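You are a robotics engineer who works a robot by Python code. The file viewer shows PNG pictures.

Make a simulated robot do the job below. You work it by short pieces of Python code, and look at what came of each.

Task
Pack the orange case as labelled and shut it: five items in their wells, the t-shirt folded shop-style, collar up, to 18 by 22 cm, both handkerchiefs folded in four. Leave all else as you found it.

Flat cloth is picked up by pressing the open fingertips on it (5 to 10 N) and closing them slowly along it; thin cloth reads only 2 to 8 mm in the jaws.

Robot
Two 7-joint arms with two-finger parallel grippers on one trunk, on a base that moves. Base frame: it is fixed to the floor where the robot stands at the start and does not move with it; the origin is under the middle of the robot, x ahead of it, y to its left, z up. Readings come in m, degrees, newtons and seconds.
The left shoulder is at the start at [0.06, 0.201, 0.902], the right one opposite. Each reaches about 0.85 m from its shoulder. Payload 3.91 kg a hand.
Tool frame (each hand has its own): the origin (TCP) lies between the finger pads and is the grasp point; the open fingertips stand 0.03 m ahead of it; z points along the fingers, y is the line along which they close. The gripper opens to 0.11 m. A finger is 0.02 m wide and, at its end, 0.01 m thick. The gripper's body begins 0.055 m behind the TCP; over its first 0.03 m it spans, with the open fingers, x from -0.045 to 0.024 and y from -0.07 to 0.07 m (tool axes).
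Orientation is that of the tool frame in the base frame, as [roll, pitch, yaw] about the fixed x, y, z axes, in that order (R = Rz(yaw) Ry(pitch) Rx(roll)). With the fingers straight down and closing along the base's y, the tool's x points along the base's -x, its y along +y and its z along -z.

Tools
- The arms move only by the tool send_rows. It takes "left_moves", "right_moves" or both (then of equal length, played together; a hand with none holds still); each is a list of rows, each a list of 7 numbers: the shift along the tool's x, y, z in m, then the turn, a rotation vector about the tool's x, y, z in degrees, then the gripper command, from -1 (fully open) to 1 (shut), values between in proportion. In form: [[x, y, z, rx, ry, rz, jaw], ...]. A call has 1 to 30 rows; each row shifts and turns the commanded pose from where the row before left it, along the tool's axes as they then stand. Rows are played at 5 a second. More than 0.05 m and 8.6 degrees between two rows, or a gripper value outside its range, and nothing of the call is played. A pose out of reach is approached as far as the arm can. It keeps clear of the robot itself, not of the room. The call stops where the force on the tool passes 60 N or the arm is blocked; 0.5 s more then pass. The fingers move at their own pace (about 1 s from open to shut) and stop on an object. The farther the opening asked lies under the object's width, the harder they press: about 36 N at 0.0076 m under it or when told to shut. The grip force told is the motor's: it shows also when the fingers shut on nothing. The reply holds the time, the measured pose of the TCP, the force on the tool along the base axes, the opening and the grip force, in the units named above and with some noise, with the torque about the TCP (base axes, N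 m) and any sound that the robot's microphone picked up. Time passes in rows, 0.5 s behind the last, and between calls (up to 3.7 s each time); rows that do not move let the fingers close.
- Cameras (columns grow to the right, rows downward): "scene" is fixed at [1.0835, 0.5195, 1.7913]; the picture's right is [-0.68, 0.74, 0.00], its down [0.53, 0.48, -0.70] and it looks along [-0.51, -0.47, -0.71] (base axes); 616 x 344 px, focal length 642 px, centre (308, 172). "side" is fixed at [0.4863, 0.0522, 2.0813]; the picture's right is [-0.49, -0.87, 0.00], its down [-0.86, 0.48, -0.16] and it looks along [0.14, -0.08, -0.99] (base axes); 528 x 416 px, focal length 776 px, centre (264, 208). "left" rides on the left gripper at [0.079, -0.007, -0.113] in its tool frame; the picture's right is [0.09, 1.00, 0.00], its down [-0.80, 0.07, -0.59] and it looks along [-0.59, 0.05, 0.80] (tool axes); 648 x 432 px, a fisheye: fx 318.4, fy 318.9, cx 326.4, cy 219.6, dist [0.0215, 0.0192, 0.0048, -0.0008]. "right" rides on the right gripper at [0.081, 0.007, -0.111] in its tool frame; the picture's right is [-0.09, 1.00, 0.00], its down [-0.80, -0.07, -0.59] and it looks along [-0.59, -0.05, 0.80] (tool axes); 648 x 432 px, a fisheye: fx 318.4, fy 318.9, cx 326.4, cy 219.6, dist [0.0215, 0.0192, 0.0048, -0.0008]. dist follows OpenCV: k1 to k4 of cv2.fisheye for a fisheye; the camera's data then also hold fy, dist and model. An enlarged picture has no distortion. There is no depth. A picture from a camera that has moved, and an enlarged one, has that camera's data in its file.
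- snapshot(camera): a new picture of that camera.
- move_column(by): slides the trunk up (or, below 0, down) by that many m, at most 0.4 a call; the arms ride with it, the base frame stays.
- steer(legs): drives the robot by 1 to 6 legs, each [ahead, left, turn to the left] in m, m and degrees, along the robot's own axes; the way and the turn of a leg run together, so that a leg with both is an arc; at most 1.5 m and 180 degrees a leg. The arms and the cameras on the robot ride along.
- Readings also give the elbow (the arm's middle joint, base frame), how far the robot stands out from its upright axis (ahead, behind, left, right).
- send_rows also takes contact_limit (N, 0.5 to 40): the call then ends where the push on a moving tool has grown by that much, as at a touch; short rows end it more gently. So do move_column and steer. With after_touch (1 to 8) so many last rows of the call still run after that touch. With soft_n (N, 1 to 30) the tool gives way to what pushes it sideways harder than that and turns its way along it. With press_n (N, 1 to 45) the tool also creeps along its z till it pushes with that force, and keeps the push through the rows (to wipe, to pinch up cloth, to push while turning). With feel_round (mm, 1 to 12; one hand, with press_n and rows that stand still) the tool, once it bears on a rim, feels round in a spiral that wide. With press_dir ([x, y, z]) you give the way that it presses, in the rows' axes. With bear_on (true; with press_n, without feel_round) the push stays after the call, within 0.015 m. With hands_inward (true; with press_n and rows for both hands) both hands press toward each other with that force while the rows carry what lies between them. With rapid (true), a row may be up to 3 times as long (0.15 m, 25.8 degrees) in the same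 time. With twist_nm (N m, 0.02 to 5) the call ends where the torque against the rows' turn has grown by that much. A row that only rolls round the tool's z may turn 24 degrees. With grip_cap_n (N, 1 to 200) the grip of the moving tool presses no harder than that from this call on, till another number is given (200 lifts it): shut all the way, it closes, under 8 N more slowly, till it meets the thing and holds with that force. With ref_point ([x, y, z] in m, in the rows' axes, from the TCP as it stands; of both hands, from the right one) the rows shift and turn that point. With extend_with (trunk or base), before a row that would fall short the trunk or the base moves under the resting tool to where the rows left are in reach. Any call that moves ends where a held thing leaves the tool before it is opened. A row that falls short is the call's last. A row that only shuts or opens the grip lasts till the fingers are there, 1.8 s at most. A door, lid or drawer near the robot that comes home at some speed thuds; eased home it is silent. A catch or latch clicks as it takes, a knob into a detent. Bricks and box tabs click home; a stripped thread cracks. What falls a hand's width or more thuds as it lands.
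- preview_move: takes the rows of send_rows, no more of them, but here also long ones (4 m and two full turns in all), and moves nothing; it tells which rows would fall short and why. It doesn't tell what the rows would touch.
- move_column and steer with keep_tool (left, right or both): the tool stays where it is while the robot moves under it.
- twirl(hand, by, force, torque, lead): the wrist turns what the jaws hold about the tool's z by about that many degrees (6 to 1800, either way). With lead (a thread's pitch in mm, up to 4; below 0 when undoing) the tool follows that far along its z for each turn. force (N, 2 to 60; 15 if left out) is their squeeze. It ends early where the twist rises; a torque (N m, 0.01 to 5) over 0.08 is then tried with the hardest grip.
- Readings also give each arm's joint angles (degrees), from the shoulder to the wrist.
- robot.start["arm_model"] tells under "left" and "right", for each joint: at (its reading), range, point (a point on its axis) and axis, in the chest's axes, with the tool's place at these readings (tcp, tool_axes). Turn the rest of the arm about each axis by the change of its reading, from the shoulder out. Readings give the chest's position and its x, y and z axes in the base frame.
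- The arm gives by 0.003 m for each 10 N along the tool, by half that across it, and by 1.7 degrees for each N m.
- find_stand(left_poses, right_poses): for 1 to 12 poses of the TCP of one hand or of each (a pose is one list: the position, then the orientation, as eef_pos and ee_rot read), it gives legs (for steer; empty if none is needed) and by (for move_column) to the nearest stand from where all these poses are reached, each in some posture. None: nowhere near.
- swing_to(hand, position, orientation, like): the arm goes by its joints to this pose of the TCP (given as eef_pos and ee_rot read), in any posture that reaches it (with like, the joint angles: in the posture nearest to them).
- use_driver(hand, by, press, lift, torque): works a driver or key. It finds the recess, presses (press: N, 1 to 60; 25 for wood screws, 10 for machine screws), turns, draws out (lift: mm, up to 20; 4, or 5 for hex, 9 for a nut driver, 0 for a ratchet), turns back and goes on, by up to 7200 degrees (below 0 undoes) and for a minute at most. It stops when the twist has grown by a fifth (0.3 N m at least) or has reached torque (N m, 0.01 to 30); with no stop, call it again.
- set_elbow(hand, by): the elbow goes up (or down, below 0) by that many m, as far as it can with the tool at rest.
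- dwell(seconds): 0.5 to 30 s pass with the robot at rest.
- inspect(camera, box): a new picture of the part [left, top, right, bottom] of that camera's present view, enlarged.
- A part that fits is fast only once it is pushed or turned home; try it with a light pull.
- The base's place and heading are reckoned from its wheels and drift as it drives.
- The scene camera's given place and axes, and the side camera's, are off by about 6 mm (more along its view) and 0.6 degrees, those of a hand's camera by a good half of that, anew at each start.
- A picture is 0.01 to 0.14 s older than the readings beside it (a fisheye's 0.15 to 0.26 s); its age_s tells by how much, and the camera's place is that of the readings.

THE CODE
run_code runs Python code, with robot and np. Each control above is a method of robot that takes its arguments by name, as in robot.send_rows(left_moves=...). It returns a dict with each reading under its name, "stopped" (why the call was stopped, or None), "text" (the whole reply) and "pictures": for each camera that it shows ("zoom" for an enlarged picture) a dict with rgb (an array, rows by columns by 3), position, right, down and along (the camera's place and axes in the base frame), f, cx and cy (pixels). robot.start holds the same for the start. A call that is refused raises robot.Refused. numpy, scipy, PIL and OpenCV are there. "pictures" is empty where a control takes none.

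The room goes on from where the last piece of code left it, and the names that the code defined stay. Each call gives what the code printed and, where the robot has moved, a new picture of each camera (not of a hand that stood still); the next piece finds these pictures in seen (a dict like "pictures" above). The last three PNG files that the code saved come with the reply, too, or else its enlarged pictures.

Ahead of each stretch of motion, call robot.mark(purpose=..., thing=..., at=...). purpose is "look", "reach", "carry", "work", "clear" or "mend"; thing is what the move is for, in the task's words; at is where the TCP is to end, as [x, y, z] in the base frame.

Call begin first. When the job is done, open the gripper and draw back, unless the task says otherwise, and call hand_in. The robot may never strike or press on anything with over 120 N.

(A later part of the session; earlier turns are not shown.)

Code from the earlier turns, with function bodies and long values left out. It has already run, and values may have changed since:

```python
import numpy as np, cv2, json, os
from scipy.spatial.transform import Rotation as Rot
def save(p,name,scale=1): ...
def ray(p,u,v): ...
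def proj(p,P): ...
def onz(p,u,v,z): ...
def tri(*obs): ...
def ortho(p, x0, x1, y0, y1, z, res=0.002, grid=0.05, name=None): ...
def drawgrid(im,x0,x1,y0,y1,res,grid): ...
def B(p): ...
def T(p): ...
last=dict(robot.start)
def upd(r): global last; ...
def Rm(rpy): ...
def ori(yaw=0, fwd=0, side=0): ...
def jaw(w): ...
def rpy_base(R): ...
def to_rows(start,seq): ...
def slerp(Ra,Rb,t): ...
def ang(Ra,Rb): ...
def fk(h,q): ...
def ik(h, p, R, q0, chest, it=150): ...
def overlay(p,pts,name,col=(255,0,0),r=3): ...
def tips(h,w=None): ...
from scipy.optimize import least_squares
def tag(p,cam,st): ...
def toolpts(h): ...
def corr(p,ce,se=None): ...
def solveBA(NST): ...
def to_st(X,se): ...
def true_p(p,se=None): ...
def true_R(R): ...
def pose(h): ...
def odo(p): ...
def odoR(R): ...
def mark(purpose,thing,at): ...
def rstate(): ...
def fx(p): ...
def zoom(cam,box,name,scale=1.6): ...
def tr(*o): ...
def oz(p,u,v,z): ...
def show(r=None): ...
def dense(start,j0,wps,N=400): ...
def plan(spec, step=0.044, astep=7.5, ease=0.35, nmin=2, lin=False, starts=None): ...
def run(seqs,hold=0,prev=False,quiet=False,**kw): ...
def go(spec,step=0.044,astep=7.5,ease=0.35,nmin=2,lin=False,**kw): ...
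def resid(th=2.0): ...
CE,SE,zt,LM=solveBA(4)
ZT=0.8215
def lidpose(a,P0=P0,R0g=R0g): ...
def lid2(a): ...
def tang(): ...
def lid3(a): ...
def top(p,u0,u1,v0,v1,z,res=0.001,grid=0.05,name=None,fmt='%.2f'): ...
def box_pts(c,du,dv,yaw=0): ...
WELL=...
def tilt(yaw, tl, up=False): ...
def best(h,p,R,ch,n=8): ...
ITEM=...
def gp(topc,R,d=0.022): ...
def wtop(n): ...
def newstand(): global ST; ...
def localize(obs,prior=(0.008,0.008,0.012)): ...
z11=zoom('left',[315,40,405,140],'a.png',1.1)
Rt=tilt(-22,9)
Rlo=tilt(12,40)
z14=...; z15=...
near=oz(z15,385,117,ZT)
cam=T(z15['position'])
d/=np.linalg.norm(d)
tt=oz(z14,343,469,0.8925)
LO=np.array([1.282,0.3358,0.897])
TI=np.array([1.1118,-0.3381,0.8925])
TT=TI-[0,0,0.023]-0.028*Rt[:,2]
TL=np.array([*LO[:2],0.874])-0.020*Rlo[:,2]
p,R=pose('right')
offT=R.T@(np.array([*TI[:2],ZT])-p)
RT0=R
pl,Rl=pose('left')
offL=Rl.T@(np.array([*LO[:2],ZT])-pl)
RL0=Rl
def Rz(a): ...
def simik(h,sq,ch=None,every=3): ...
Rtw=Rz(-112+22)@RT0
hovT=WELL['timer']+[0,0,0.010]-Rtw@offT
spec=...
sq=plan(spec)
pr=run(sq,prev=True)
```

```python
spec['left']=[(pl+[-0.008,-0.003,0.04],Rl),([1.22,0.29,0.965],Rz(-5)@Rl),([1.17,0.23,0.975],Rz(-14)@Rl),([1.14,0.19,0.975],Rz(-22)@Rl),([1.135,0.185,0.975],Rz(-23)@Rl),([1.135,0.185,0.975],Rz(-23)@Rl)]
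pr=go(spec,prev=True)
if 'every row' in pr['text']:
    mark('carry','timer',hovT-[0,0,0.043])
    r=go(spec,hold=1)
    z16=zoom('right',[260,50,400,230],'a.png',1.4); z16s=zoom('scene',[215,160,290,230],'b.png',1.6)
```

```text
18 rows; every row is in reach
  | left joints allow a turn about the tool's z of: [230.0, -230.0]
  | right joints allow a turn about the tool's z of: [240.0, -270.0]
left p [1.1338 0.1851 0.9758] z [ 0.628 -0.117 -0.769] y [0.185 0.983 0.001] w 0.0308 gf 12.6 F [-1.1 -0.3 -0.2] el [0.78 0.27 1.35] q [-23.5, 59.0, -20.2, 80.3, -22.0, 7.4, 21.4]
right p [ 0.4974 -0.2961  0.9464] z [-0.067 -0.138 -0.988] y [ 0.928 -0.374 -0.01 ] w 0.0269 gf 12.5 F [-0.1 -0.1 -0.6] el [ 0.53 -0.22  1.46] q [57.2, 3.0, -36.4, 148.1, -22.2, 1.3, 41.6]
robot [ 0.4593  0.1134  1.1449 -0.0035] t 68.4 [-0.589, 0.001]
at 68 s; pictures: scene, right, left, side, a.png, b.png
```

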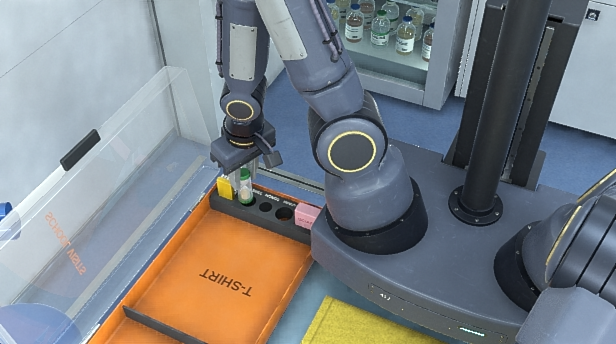

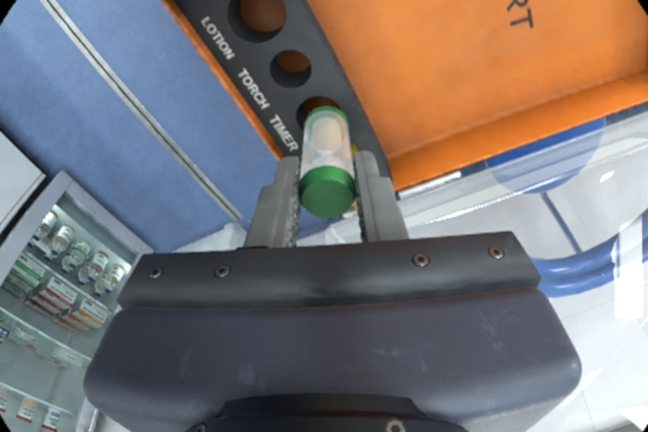

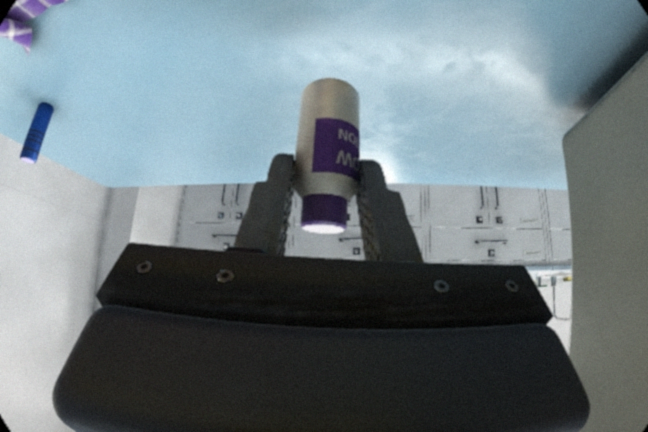

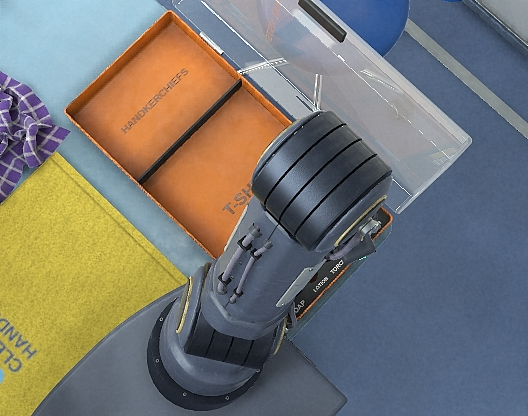

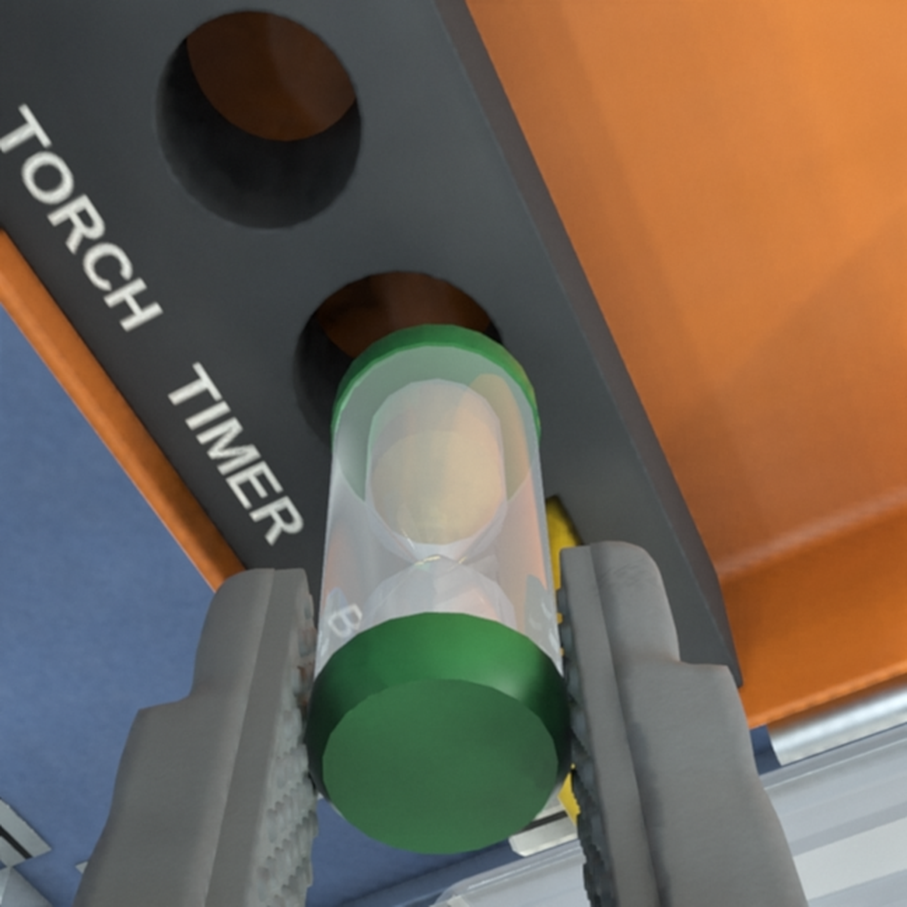

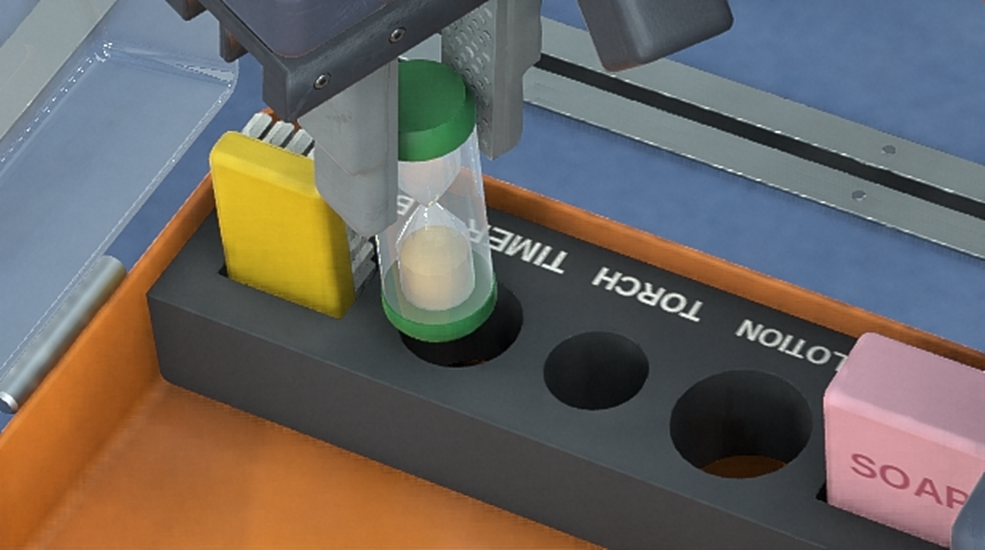

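```python
def circ(p,pts,z,r=None):
    P=np.array([oz(p,u,v,z)[:2] for u,v in pts])
    f=lambda x: np.linalg.norm(P-x[:2],axis=1)-(r if r else x[2])
    s=least_squares(f,np.r_[P.mean(0),0.014]); return s.x[:2], (r or s.x[2]), np.abs(s.fun).max()
p,R=pose('right'); bot=p+R@offT; print('est foot',bot)
print('hand: torch well',circ(z16,[(157,105),(250,10),(362,128),(272,228)],0.862))
wc=circ(z16,[(293,372),(318,308),(397,271),(470,298),(502,342),(329,446)],0.862); print('hand: timer well',wc)
fc_=circ(z16,[(332,420),(362,353),(437,323),(505,350),(540,425)],bot[2]+0.0005,0.0135); print('hand: foot',fc_)
print('hand: top',circ(z16,[(323,765),(440,680),(557,755),(440,852)],bot[2]+0.071))
print('scene well',circ(z16s,[(523,318),(505,352),(458,367),(415,354),(499,284)],0.862),'foot',circ(z16s,[(385,308),(405,333),(443,342),(480,330),(497,300)],bot[2]+0.0005,0.0135))
```

```text
est foot [ 0.4951 -0.2996  0.8706]
hand: torch well (array([ 0.4923, -0.2581]), np.float64(0.012604963221841415), np.float64(1.6551174950779624e-05))
hand: timer well (array([ 0.4923, -0.2954]), np.float64(0.014919990638077885), np.float64(0.00010613611321566054))
hand: foot (array([ 0.4961, -0.2989]), 0.0135, np.float64(0.0007520429398943252))
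hand: top (array([ 0.4958, -0.2997]), np.float64(0.011881990614189767), np.float64(0.000125588530024515))
scene well (array([ 0.4944, -0.2979]), np.float64(0.015057131890605502), np.float64(0.00014412861943662036)) foot (array([ 0.4975, -0.3011]), 0.0135, np.float64(0.0004617611824205472))
at 68 s; pictures: none, as the robot has not moved
```

```python
tgt=p+[-0.0034,0.0036,0]
mark('carry','timer',tgt-[0,0,0.042])
r=run({'right':[(tgt-[0,0,dz],R,1.0) for dz in (0.002,0.006,0.014,0.026,0.036,0.041,0.046)]},contact_limit=4)
p,R=pose('right'); print('bottom',p+R@offT)
```

```text
STOPPED: stopped in row 7 (right hand): the force on the tool changed by as much as was asked; the commanded pose now lies on the row's line, as far along as the tool got
  | right joints allow a turn about the tool's z of: [200.0, -280.0]
  | stopped in row 7 (right hand): the force on the tool changed by as much as was asked; the commanded pose now lies on the row's line, as far along as the tool got
left p [1.1338 0.185  0.9756] z [ 0.628 -0.117 -0.769] y [0.185 0.983 0.001] w 0.0308 gf 12.7 F [-1.2 -0.2 -0.2] el [0.78 0.27 1.35] q [-23.5, 59.0, -20.2, 80.2, -22.0, 7.4, 21.4]
right p [ 0.4933 -0.2927  0.9048] z [-0.061 -0.135 -0.989] y [ 0.928 -0.373 -0.007] w 0.0269 gf 12.5 F [-0.4  0.1 -0.2] el [ 0.54 -0.29  1.42] q [77.2, 16.5, -18.5, 147.9, -16.5, -12.2, 35.9]
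robot [ 0.4594  0.1133  1.1448 -0.0035] t 71.1 [-0.589, 0.001]
bottom [ 0.4914 -0.2959  0.829 ]
at 71 s; pictures: scene, right, side
```

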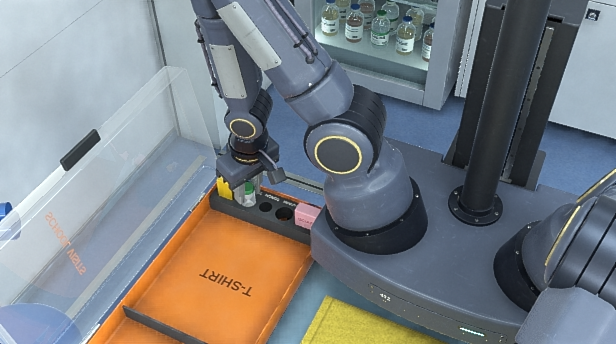

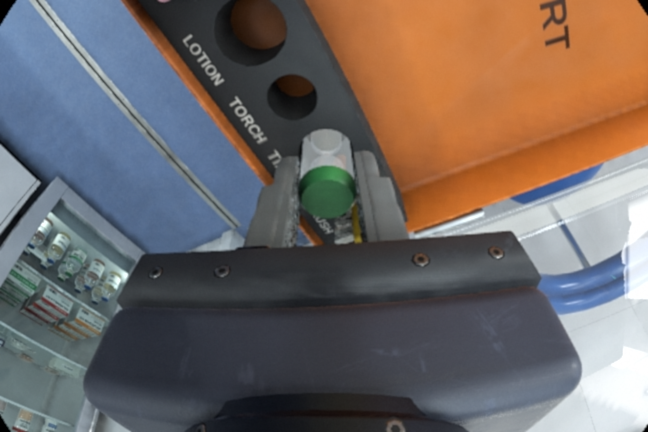

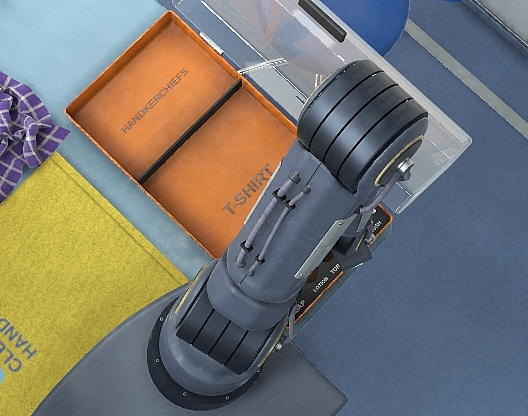

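```python
p,R=pose('right')
mark('clear','timer',p+[0,0,0.05])
r=run({'right':[(p,R,jaw(0.038))]},quiet=True)
Rto=tilt(-9,22); TO=ITEM['torch']; TTo=TO-[0,0,0.023]-0.026*Rto[:,2]
spec={'right':[(p+[0.002,0.002,0.045],R,jaw(0.038)),([0.58,-0.285,0.98],Rz(10)@R,jaw(0.04)),([0.85,-0.24,0.99],tilt(-45,14),jaw(0.045)),([1.10,-0.19,0.98],tilt(-12,21),jaw(0.05)),(TTo-0.055*Rto[:,2],Rto,jaw(0.05))]}
pr=go(spec,prev=True)
if 'every row' in pr['text']:
    mark('reach','torch',TTo)
    r=go(spec,hold=1)
    z17=zoom('right',[270,40,390,190],'a.png',1.1); overlay(z17,[TO,[*TO[:2],ZT]],'a.png')
    z17s=zoom('scene',[205,160,335,240],'b.png',1.6)
```

```text
20 rows; every row is in reach
  | right joints allow a turn about the tool's z of: [180.0, -200.0]
left p [1.1338 0.1852 0.9758] z [ 0.628 -0.117 -0.769] y [0.185 0.983 0.001] w 0.0308 gf 12.6 F [-1.2 -0.3  0. ] el [0.78 0.27 1.35] q [-23.8, 58.8, -20.5, 80.7, -21.9, 7.2, 21.5]
right p [ 1.1782 -0.1854  0.9488] z [ 0.367 -0.057 -0.928] y [0.157 0.988 0.002] w 0.05 gf 0.1 F [-0.   0.3 -0.1] el [ 0.81 -0.22  1.25] q [17.1, 65.0, 22.8, 50.3, -52.4, 49.4, 22.9]
robot [ 0.4609  0.1135  1.1447 -0.0035] t 77.0 [-0.589, 0.001]
at 77 s; pictures: scene, right, side, a.png, b.png
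```

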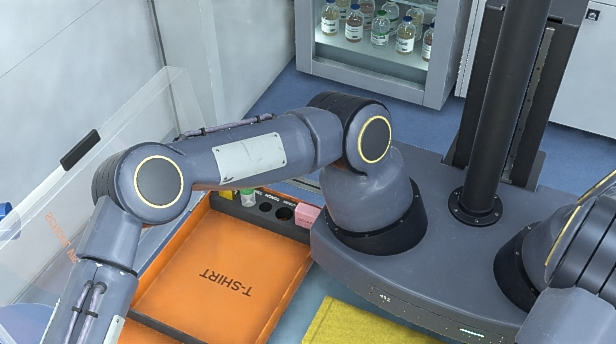

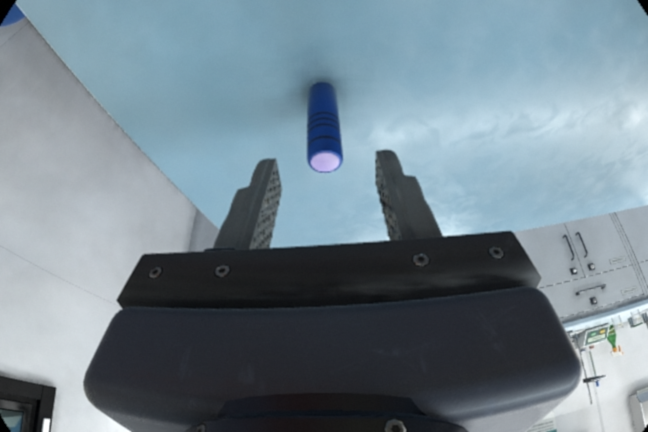

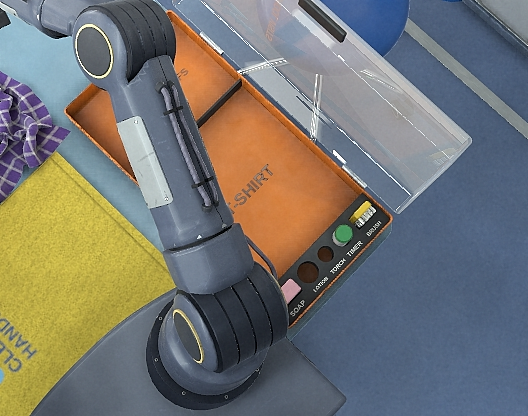

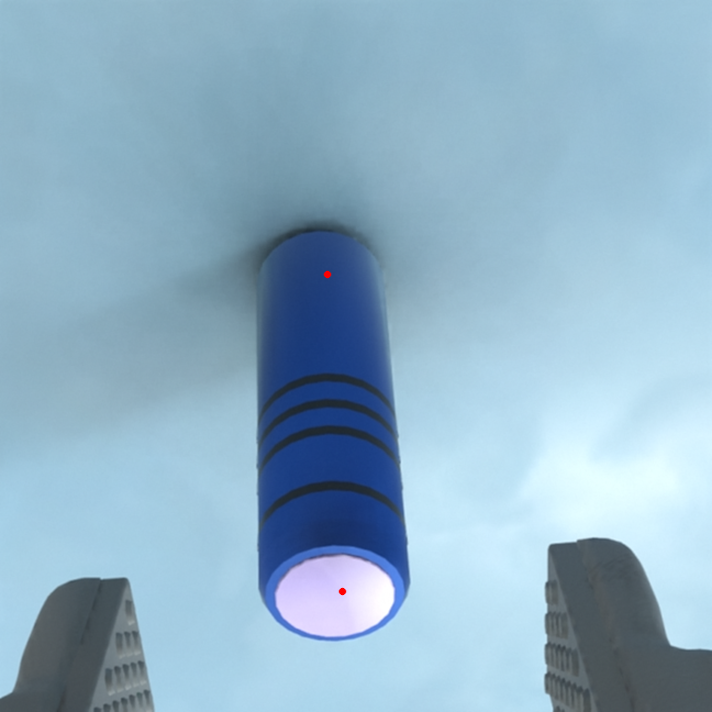

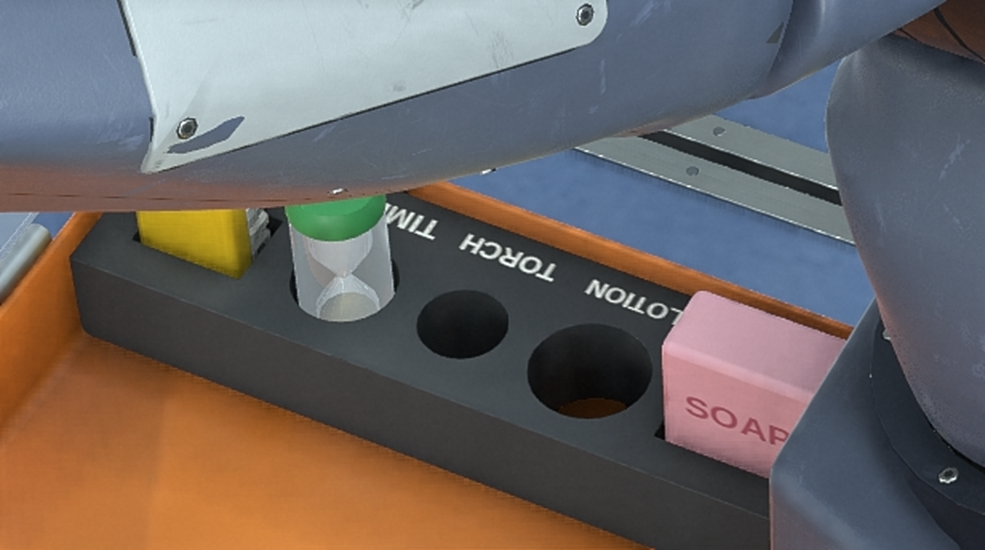

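```python
TO=oz(z17,335,596,0.8966); near=oz(z17,320,230,ZT); print(TO,near)
TTo=TO-[0,0,0.023]-0.026*Rto[:,2]
mark('reach','torch',TTo)
sq=plan({'right':[(TTo-0.025*Rto[:,2],Rto,jaw(0.044)),(TTo,Rto,jaw(0.038))]},step=0.025)
sq['right']+=[(TTo,Rto,jaw(0.038)),(TTo,Rto,1.0)]
r=run(sq,grip_cap_n=15)
p,R=pose('right'); offO=R.T@(np.array([*TO[:2],ZT])-p); offO[1]=0; RO0=R
if 0.018<last['right_grip_width']<0.026:
    mark('carry','torch',[0.495,-0.26,0.905])
    r=go({'right':[(p+[-0.008,0,0.05],R),([1.08,-0.19,0.985],Rz(-15)@R),([0.92,-0.21,0.99],Rz(-50)@R)]},quiet=True)
    r=robot.steer(legs=[[-0.238,-0.012,0]]); show(r)
```

```text
[ 1.2097 -0.1923  0.8966] [ 1.2002 -0.1902  0.8215]
  | right joints allow a turn about the tool's z of: [160.0, -190.0]
left p [1.1339 0.1854 0.9756] z [ 0.628 -0.117 -0.769] y [0.185 0.983 0.001] w 0.0308 gf 12.8 F [-1.5 -0.2 -0.2] el [0.78 0.27 1.35] q [-23.8, 58.8, -20.5, 80.7, -21.9, 7.2, 21.5]
right p [ 1.201  -0.1912  0.8981] z [ 0.37  -0.057 -0.927] y [0.157 0.988 0.002] w 0.022 gf 12.8 F [-0.2  0.3  0.4] el [ 0.83 -0.21  1.2 ] q [16.8, 74.7, 22.5, 38.6, -51.6, 48.8, 18.1]
robot [ 0.4612  0.1136  1.1447 -0.0018] t 79.3 [-0.589, 0.001]
left p [0.8906 0.1709 0.9761] z [ 0.627 -0.12  -0.769] y [0.189 0.982 0.001] w 0.0308 gf 11.8 F [-1.2 -0.1  0.1] el [0.54 0.25 1.35] q [-23.7, 58.9, -20.4, 80.5, -21.9, 7.2, 21.5]
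right p [ 0.6744 -0.2237  0.9896] z [ 0.196 -0.319 -0.927] y [0.857 0.515 0.003] w 0.022 gf 12.2 F [ 0.1  0.1 -0.6] el [ 0.44 -0.22  1.42] q [5.8, 29.1, -0.9, 111.9, -65.0, 40.2, 102.4]
robot [ 0.2167  0.1018  1.1454 -0.2246] t 84.2 [-0.59, 0.0]
at 84 s; pictures: scene, right, left, side
```

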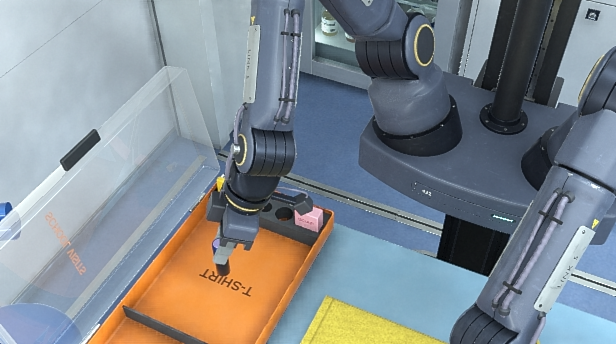

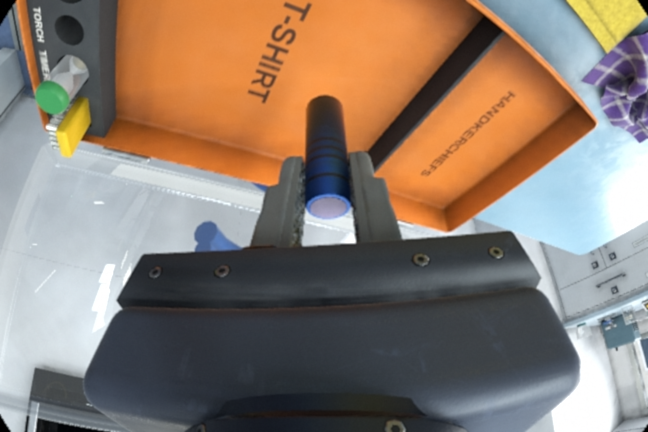

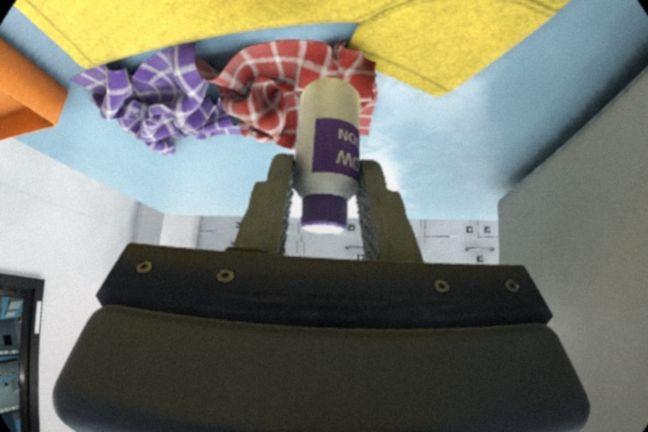

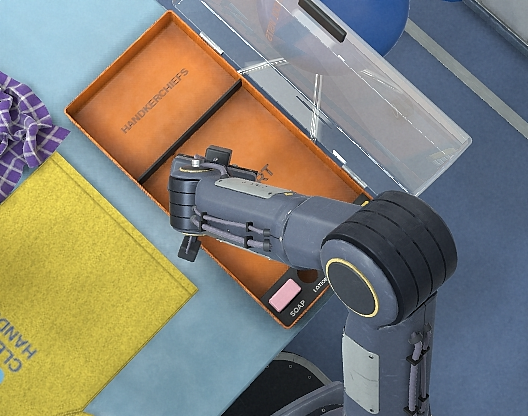

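```python
r=robot.dwell(seconds=0.5); upd(r)
newstand()
z18=zoom('right',[25,0,330,170],'a.png',1.5)
z19=zoom('left',[40,0,480,160],'b.png',1.5)
```

```text
at 85 s; pictures: scene, side, a.png, b.png
```

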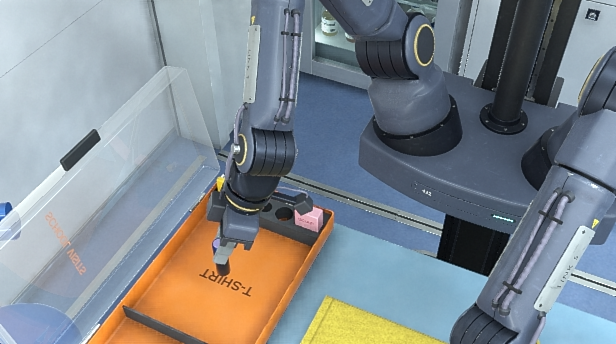

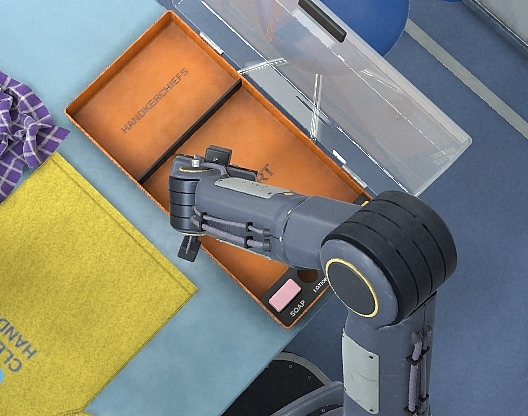

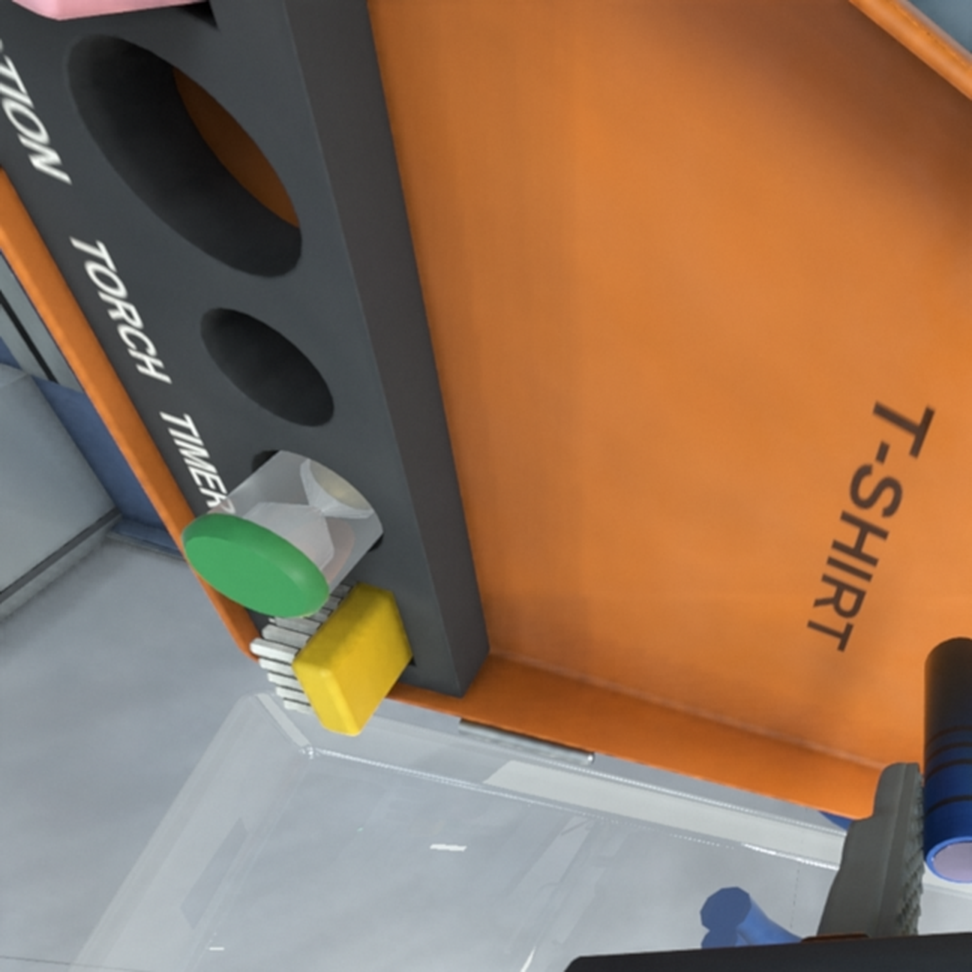

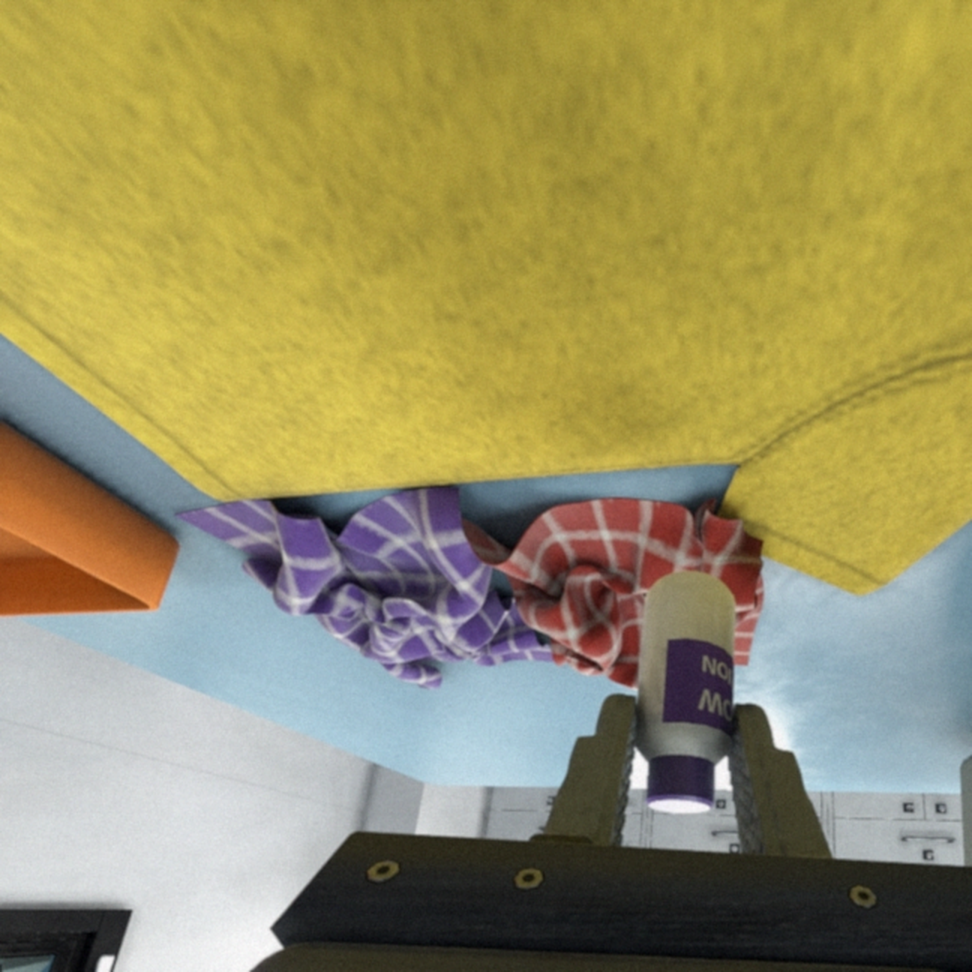

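```python
sh=np.array([-0.001,-0.003,0])
localize([(T(LM['T1'])+sh,z18,937,406),(T(LM['T2'])+sh,z18,845,652),(np.array([0.5195,-0.3725,0.862]),z18,463,698),(WELL['torch']+[0,0.001,0],z18,269,369),(T(LM['slF2']),z19,864,596),(T(LM['pNR']),z19,175,515)])
p,R=pose('right'); pl,Rl=pose('left')
Row=Rz(-98+9)@RO0; hovO=WELL['torch']+[0,0,0.010]-Row@offO
spec={'right':[([0.56,-0.24,0.985],Rz(-78)@RO0),(hovO+[0.006,0,0.025],Row),(hovO,Row)],
      'left':[([0.76,0.15,0.985],Rz(-55)@RL0),([0.66,0.13,0.985],Rz(-75)@RL0),([0.64,0.125,0.985],Rz(-80)@RL0)]}
sq=plan(spec); simik('right',sq['right'])
pr=run(sq,prev=True)
if 'every row' in pr['text']:
    mark('carry','torch',hovO-[0,0,0.043])
    r=run(sq,hold=1)
    z20=zoom('right',[260,50,400,230],'a.png',1.4); z20s=zoom('scene',[230,165,305,235],'b.png',1.6)
```

```text
stand error [-8.7931 -3.6177 -0.0332] resid mm [1.3 0.4 1.7 0.4 0.3 0.8]
0 [ 0.67 -0.23  0.99] [  4.  28.  -4. 114. -65.  40. 106.] 0.0 0.0 [ 0.44 -0.21  1.42]
3 [ 0.59 -0.24  0.99] [ -5.  23. -16. 125. -63.  39. 123.] 0.0 0.0 [ 0.41 -0.2   1.44]
6 [ 0.52 -0.25  0.98] [-16.  21. -33. 134. -61.  34. 133.] 0.0 0.0 [ 0.4  -0.18  1.45]
9 [ 0.5  -0.25  0.95] [-30.  36. -57. 137. -49.  15. 127.] 0.0 0.0 [ 0.45 -0.1   1.44]
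10 rows; every row is in reach
  | left joints allow a turn about the tool's z of: [180.0, -310.0]
  | right joints allow a turn about the tool's z of: [20.0, -320.0]
left p [0.6398 0.1247 0.985 ] z [ 0.244 -0.596 -0.765] y [0.926 0.378 0.001] w 0.0308 gf 13.0 F [ 0.2 -0.5 -0.3] el [0.5  0.45 1.36] q [16.3, 41.4, 31.1, 122.8, -49.4, 5.4, -16.7]
right p [ 0.4959 -0.252   0.9482] z [-0.052 -0.371 -0.927] y [ 0.991 -0.136 -0.002] w 0.022 gf 12.6 F [ 0.2  0.1 -0.9] el [ 0.41 -0.22  1.43] q [4.6, 23.0, -15.2, 137.4, -77.7, 35.5, 151.5]
robot [ 0.2225  0.1022  1.1453 -0.154 ] t 88.0 [-0.59, 0.0]
at 88 s; pictures: scene, right, left, side, a.png, b.png
```

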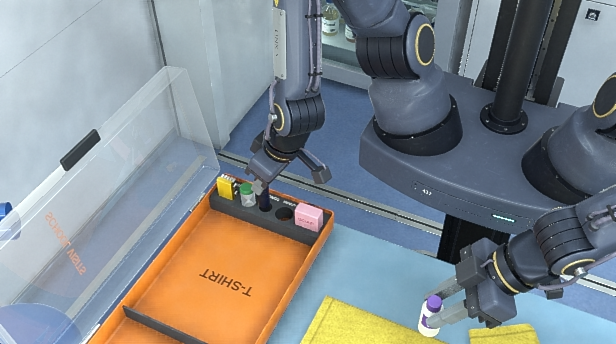

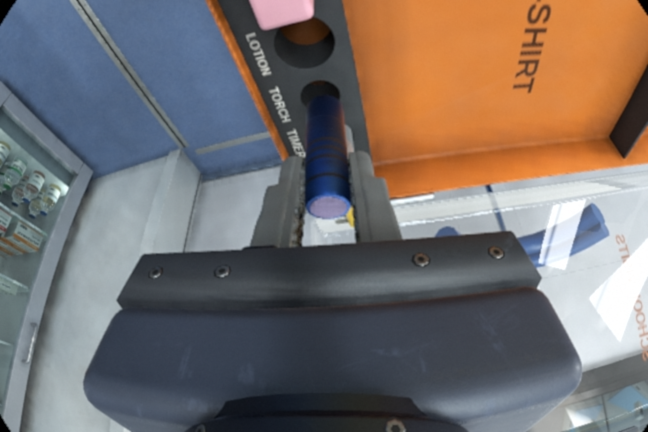

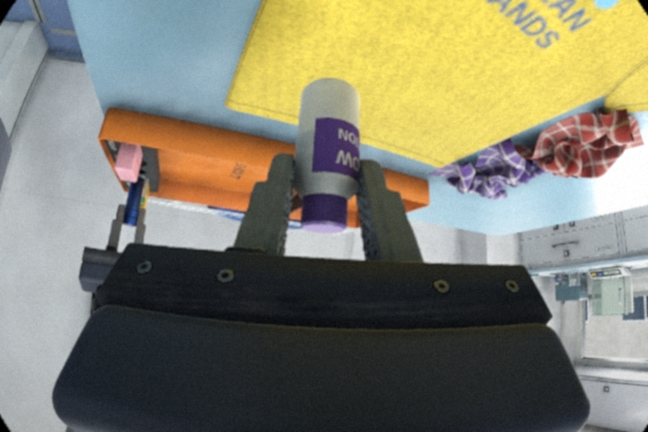

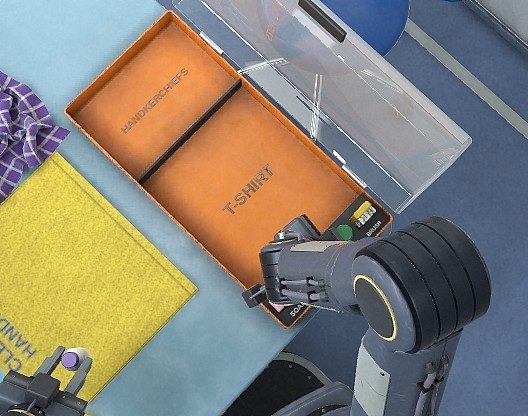

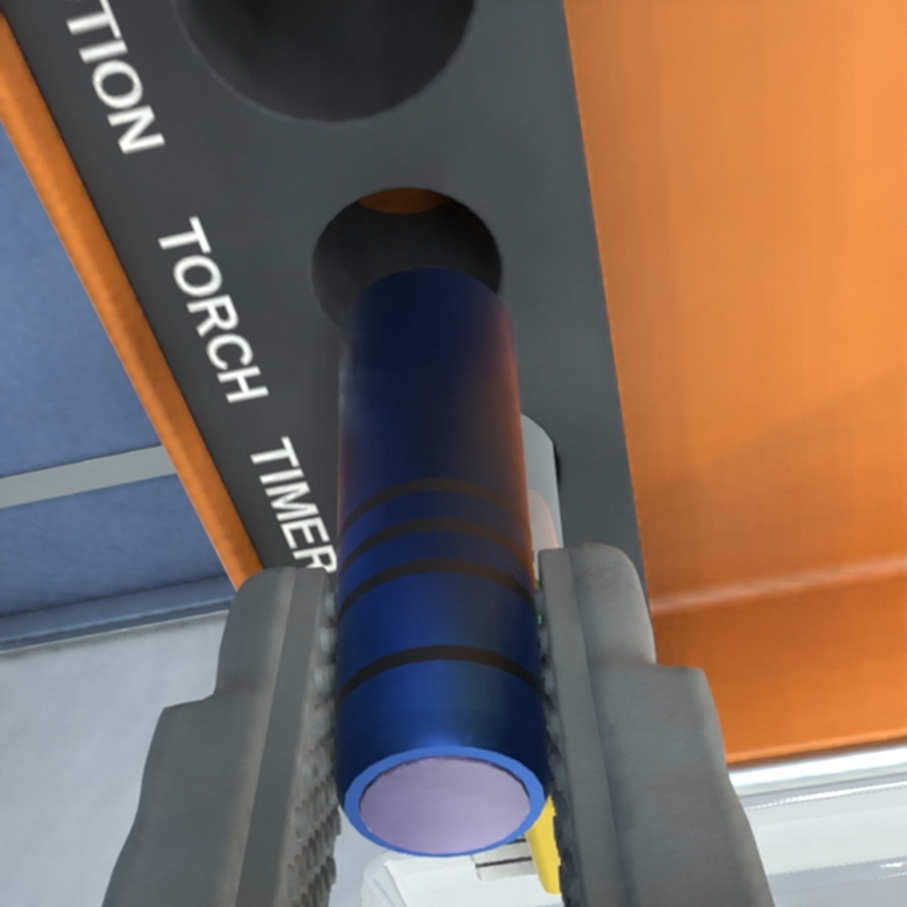

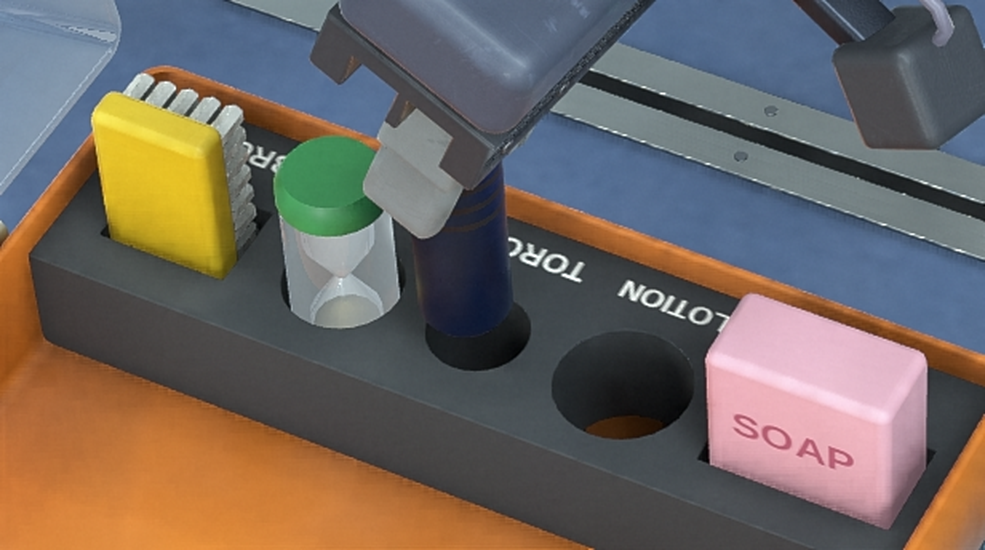

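```python
p,R=pose('right'); bot=p+R@offO; print('est foot',bot)
wc=circ(z20,[(311,265),(340,212),(405,187),(472,210),(501,268),(338,326)],0.862); print('hand well',wc)
ft=circ(z20,[(343,330),(370,287),(425,266),(485,283),(512,325)],bot[2]+0.001,0.011); print('hand foot',ft)
tp=circ(z20,[(342,805),(443,746),(547,795),(445,857)],bot[2]+0.075); print('hand top',tp)
sw=circ(z20s,[(425,335),(440,361),(476,371),(515,358),(532,328),(515,300)],0.862); sf=circ(z20s,[(424,310),(440,330),(468,337),(500,327),(513,305)],bot[2]+0.001,0.011); print('scene',sw,sf)
d1=wc[0]-ft[0]; d2=sw[0]-sf[0]; print(d1,d2)
if np.linalg.norm(d1-d2)<0.002:
    tgt=p+np.r_[(d1+d2)/2,0]
    mark('carry','torch',tgt-[0,0,0.042])
    r=run({'right':[(tgt-[0,0,dz],R,1.0) for dz in (0.002,0.006,0.014,0.026,0.037,0.042,0.047)]},contact_limit=4)
    p,R=pose('right'); print('bottom',p+R@offO)
```

```text
est foot [ 0.4946 -0.2607  0.8716]
hand well (array([ 0.493 , -0.2586]), np.float64(0.012590961015085068), np.float64(0.0001173733577019987))
hand foot (array([ 0.495 , -0.2612]), 0.011, np.float64(0.00016199303522063634))
hand top (array([ 0.4949, -0.2598]), np.float64(0.010448871939386341), np.float64(0.0001442154731881428))
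scene (array([ 0.4944, -0.2603]), np.float64(0.013096486275712953), np.float64(9.275955250466136e-05)) (array([ 0.4955, -0.2616]), 0.011, np.float64(0.00018729919005040264))
[-0.0021  0.0026] [-0.0011  0.0013]
STOPPED: stopped in row 7 (right hand): the force on the tool changed by as much as was asked; the commanded pose now lies on the row's line, as far along as the tool got
  | right joints allow a turn about the tool's z of: [0.0, -340.0]
  | stopped in row 7 (right hand): the force on the tool changed by as much as was asked; the commanded pose now lies on the row's line, as far along as the tool got
left p [0.64   0.1245 0.9851] z [ 0.244 -0.595 -0.766] y [0.926 0.378 0.001] w 0.0308 gf 12.1 F [ 0.4 -0.7 -0.3] el [0.5  0.45 1.36] q [16.2, 41.4, 31.0, 122.8, -49.3, 5.3, -16.6]
right p [ 0.4938 -0.2512  0.9055] z [-0.052 -0.371 -0.927] y [ 0.991 -0.136 -0.002] w 0.022 gf 12.9 F [-0.4  0.  -0.4] el [ 0.46 -0.22  1.4 ] q [7.5, 33.3, -15.7, 136.9, -93.3, 31.6, 168.6]
robot [ 0.2226  0.1022  1.1455 -0.154 ] t 90.8 [-0.59, 0.0]
bottom [ 0.4925 -0.2599  0.8289]
at 91 s; pictures: scene, right, side
```

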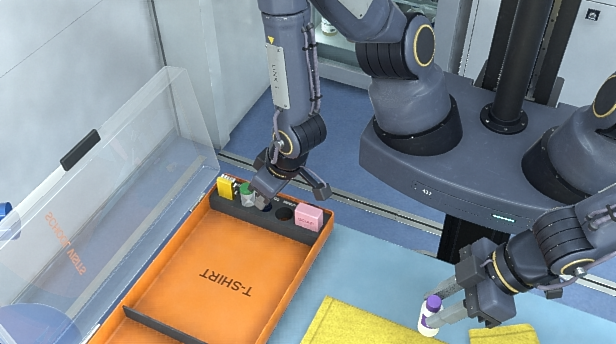

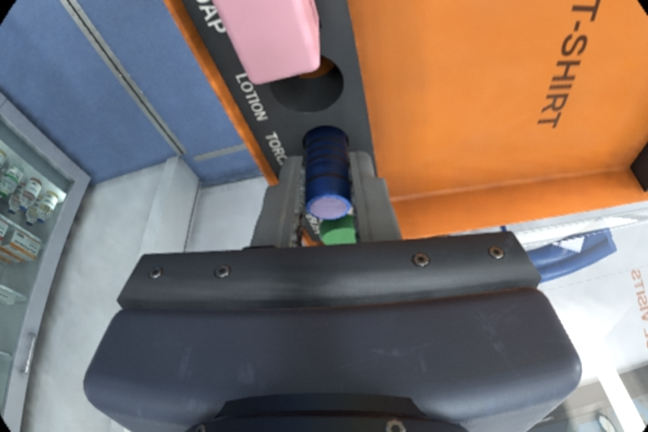

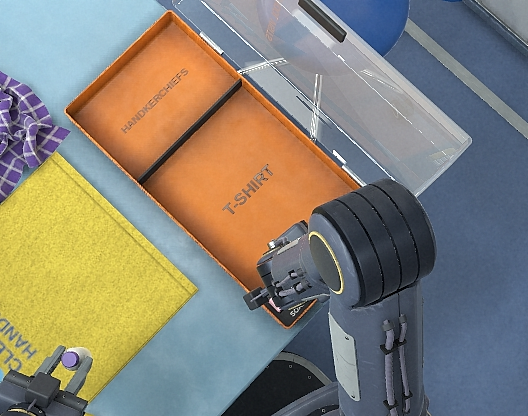

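```python
p,R=pose('right'); pl,Rl=pose('left')
mark('clear','torch',p+[0,0,0.05])
r=run({'right':[(p,R,jaw(0.036))]},quiet=True)
Rlw=Rz(-94-12)@RL0; hovL=WELL['lotion']+[-0.001,0.001,0.010]-Rlw@offL
spec={'right':[(p+[0.002,0.006,0.045],R,jaw(0.036)),([0.57,-0.26,1.0],tilt(-75,12),jaw(0.04)),([0.70,-0.27,1.06],ori(-35),jaw(0.04)),([0.76,-0.265,1.08],ori(0),jaw(0.04)),([0.77,-0.26,1.08],ori(20),jaw(0.04))],
      'left':[(pl+[-0.003,-0.005,0],Rl),([0.59,0.06,0.99],Rz(-90)@RL0),([0.52,-0.09,0.99],Rz(-102)@RL0),(hovL+[0,0.004,0.04],Rlw),(hovL,Rlw)]}
sq=plan(spec); simik('left',sq['left'])
pr=run(sq,prev=True)
if 'every row' in pr['text']:
    mark('carry','lotion',hovL-[0,0,0.043])
    r=run(sq,hold=1)
    z21=zoom('left',[260,20,400,200],'a.png',1.4); z21s=zoom('scene',[245,170,320,240],'b.png',1.6)
```

```text
0 [0.64 0.12 0.99] [ 16.  42.  30. 123. -49.   5. -17.] 0.0 0.0 [0.5  0.45 1.36]
3 [0.6  0.08 0.99] [  7.  42.  29. 124. -49.   4. -15.] 0.0 0.0 [0.51 0.41 1.37]
6 [0.56 0.01 0.99] [-12.  45.  21. 123. -46.  -0. -11.] 0.0 0.0 [0.52 0.34 1.39]
9 [ 0.52 -0.08  0.99] [-28.  52.  19. 116. -42.   0.  -8.] 0.0 0.0 [0.52 0.26 1.39]
12 [ 0.5  -0.16  0.99] [-39.  60.  20. 104. -40.   5.  -5.] 0.0 0.0 [0.51 0.19 1.37]
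15 [ 0.49 -0.2   0.97] [-42.  67.  21.  96. -40.   8.  -6.] 0.0 0.0 [0.51 0.16 1.34]
18 [ 0.49 -0.21  0.94] [-43.  71.  18.  94. -40.   3.  -6.] 0.0 0.0 [0.51 0.14 1.32]
19 rows; every row is in reach
  | left joints allow a turn about the tool's z of: [200.0, -290.0]
  | right joints allow a turn about the tool's z of: [240.0, -160.0]
left p [ 0.495  -0.2068  0.9405] z [-0.04  -0.643 -0.765] y [ 0.998 -0.062  0.   ] w 0.0308 gf 13.0 F [ 0.6 -1.  -0.3] el [0.51 0.14 1.33] q [-43.2, 70.2, 17.7, 95.1, -40.1, 2.4, -5.9]
right p [ 0.7692 -0.2608  1.0811] z [ 0.003 -0.004 -1.   ] y [-0.339  0.941 -0.005] w 0.0403 gf 0.1 F [0.1 0.3 0. ] el [ 0.47 -0.27  1.37] q [23.3, 36.8, 20.0, 70.7, -33.4, 73.9, -17.9]
robot [ 0.223   0.1007  1.1458 -0.154 ] t 96.5 [-0.59, 0.0]
at 96 s; pictures: scene, right, left, side, a.png, b.png
```

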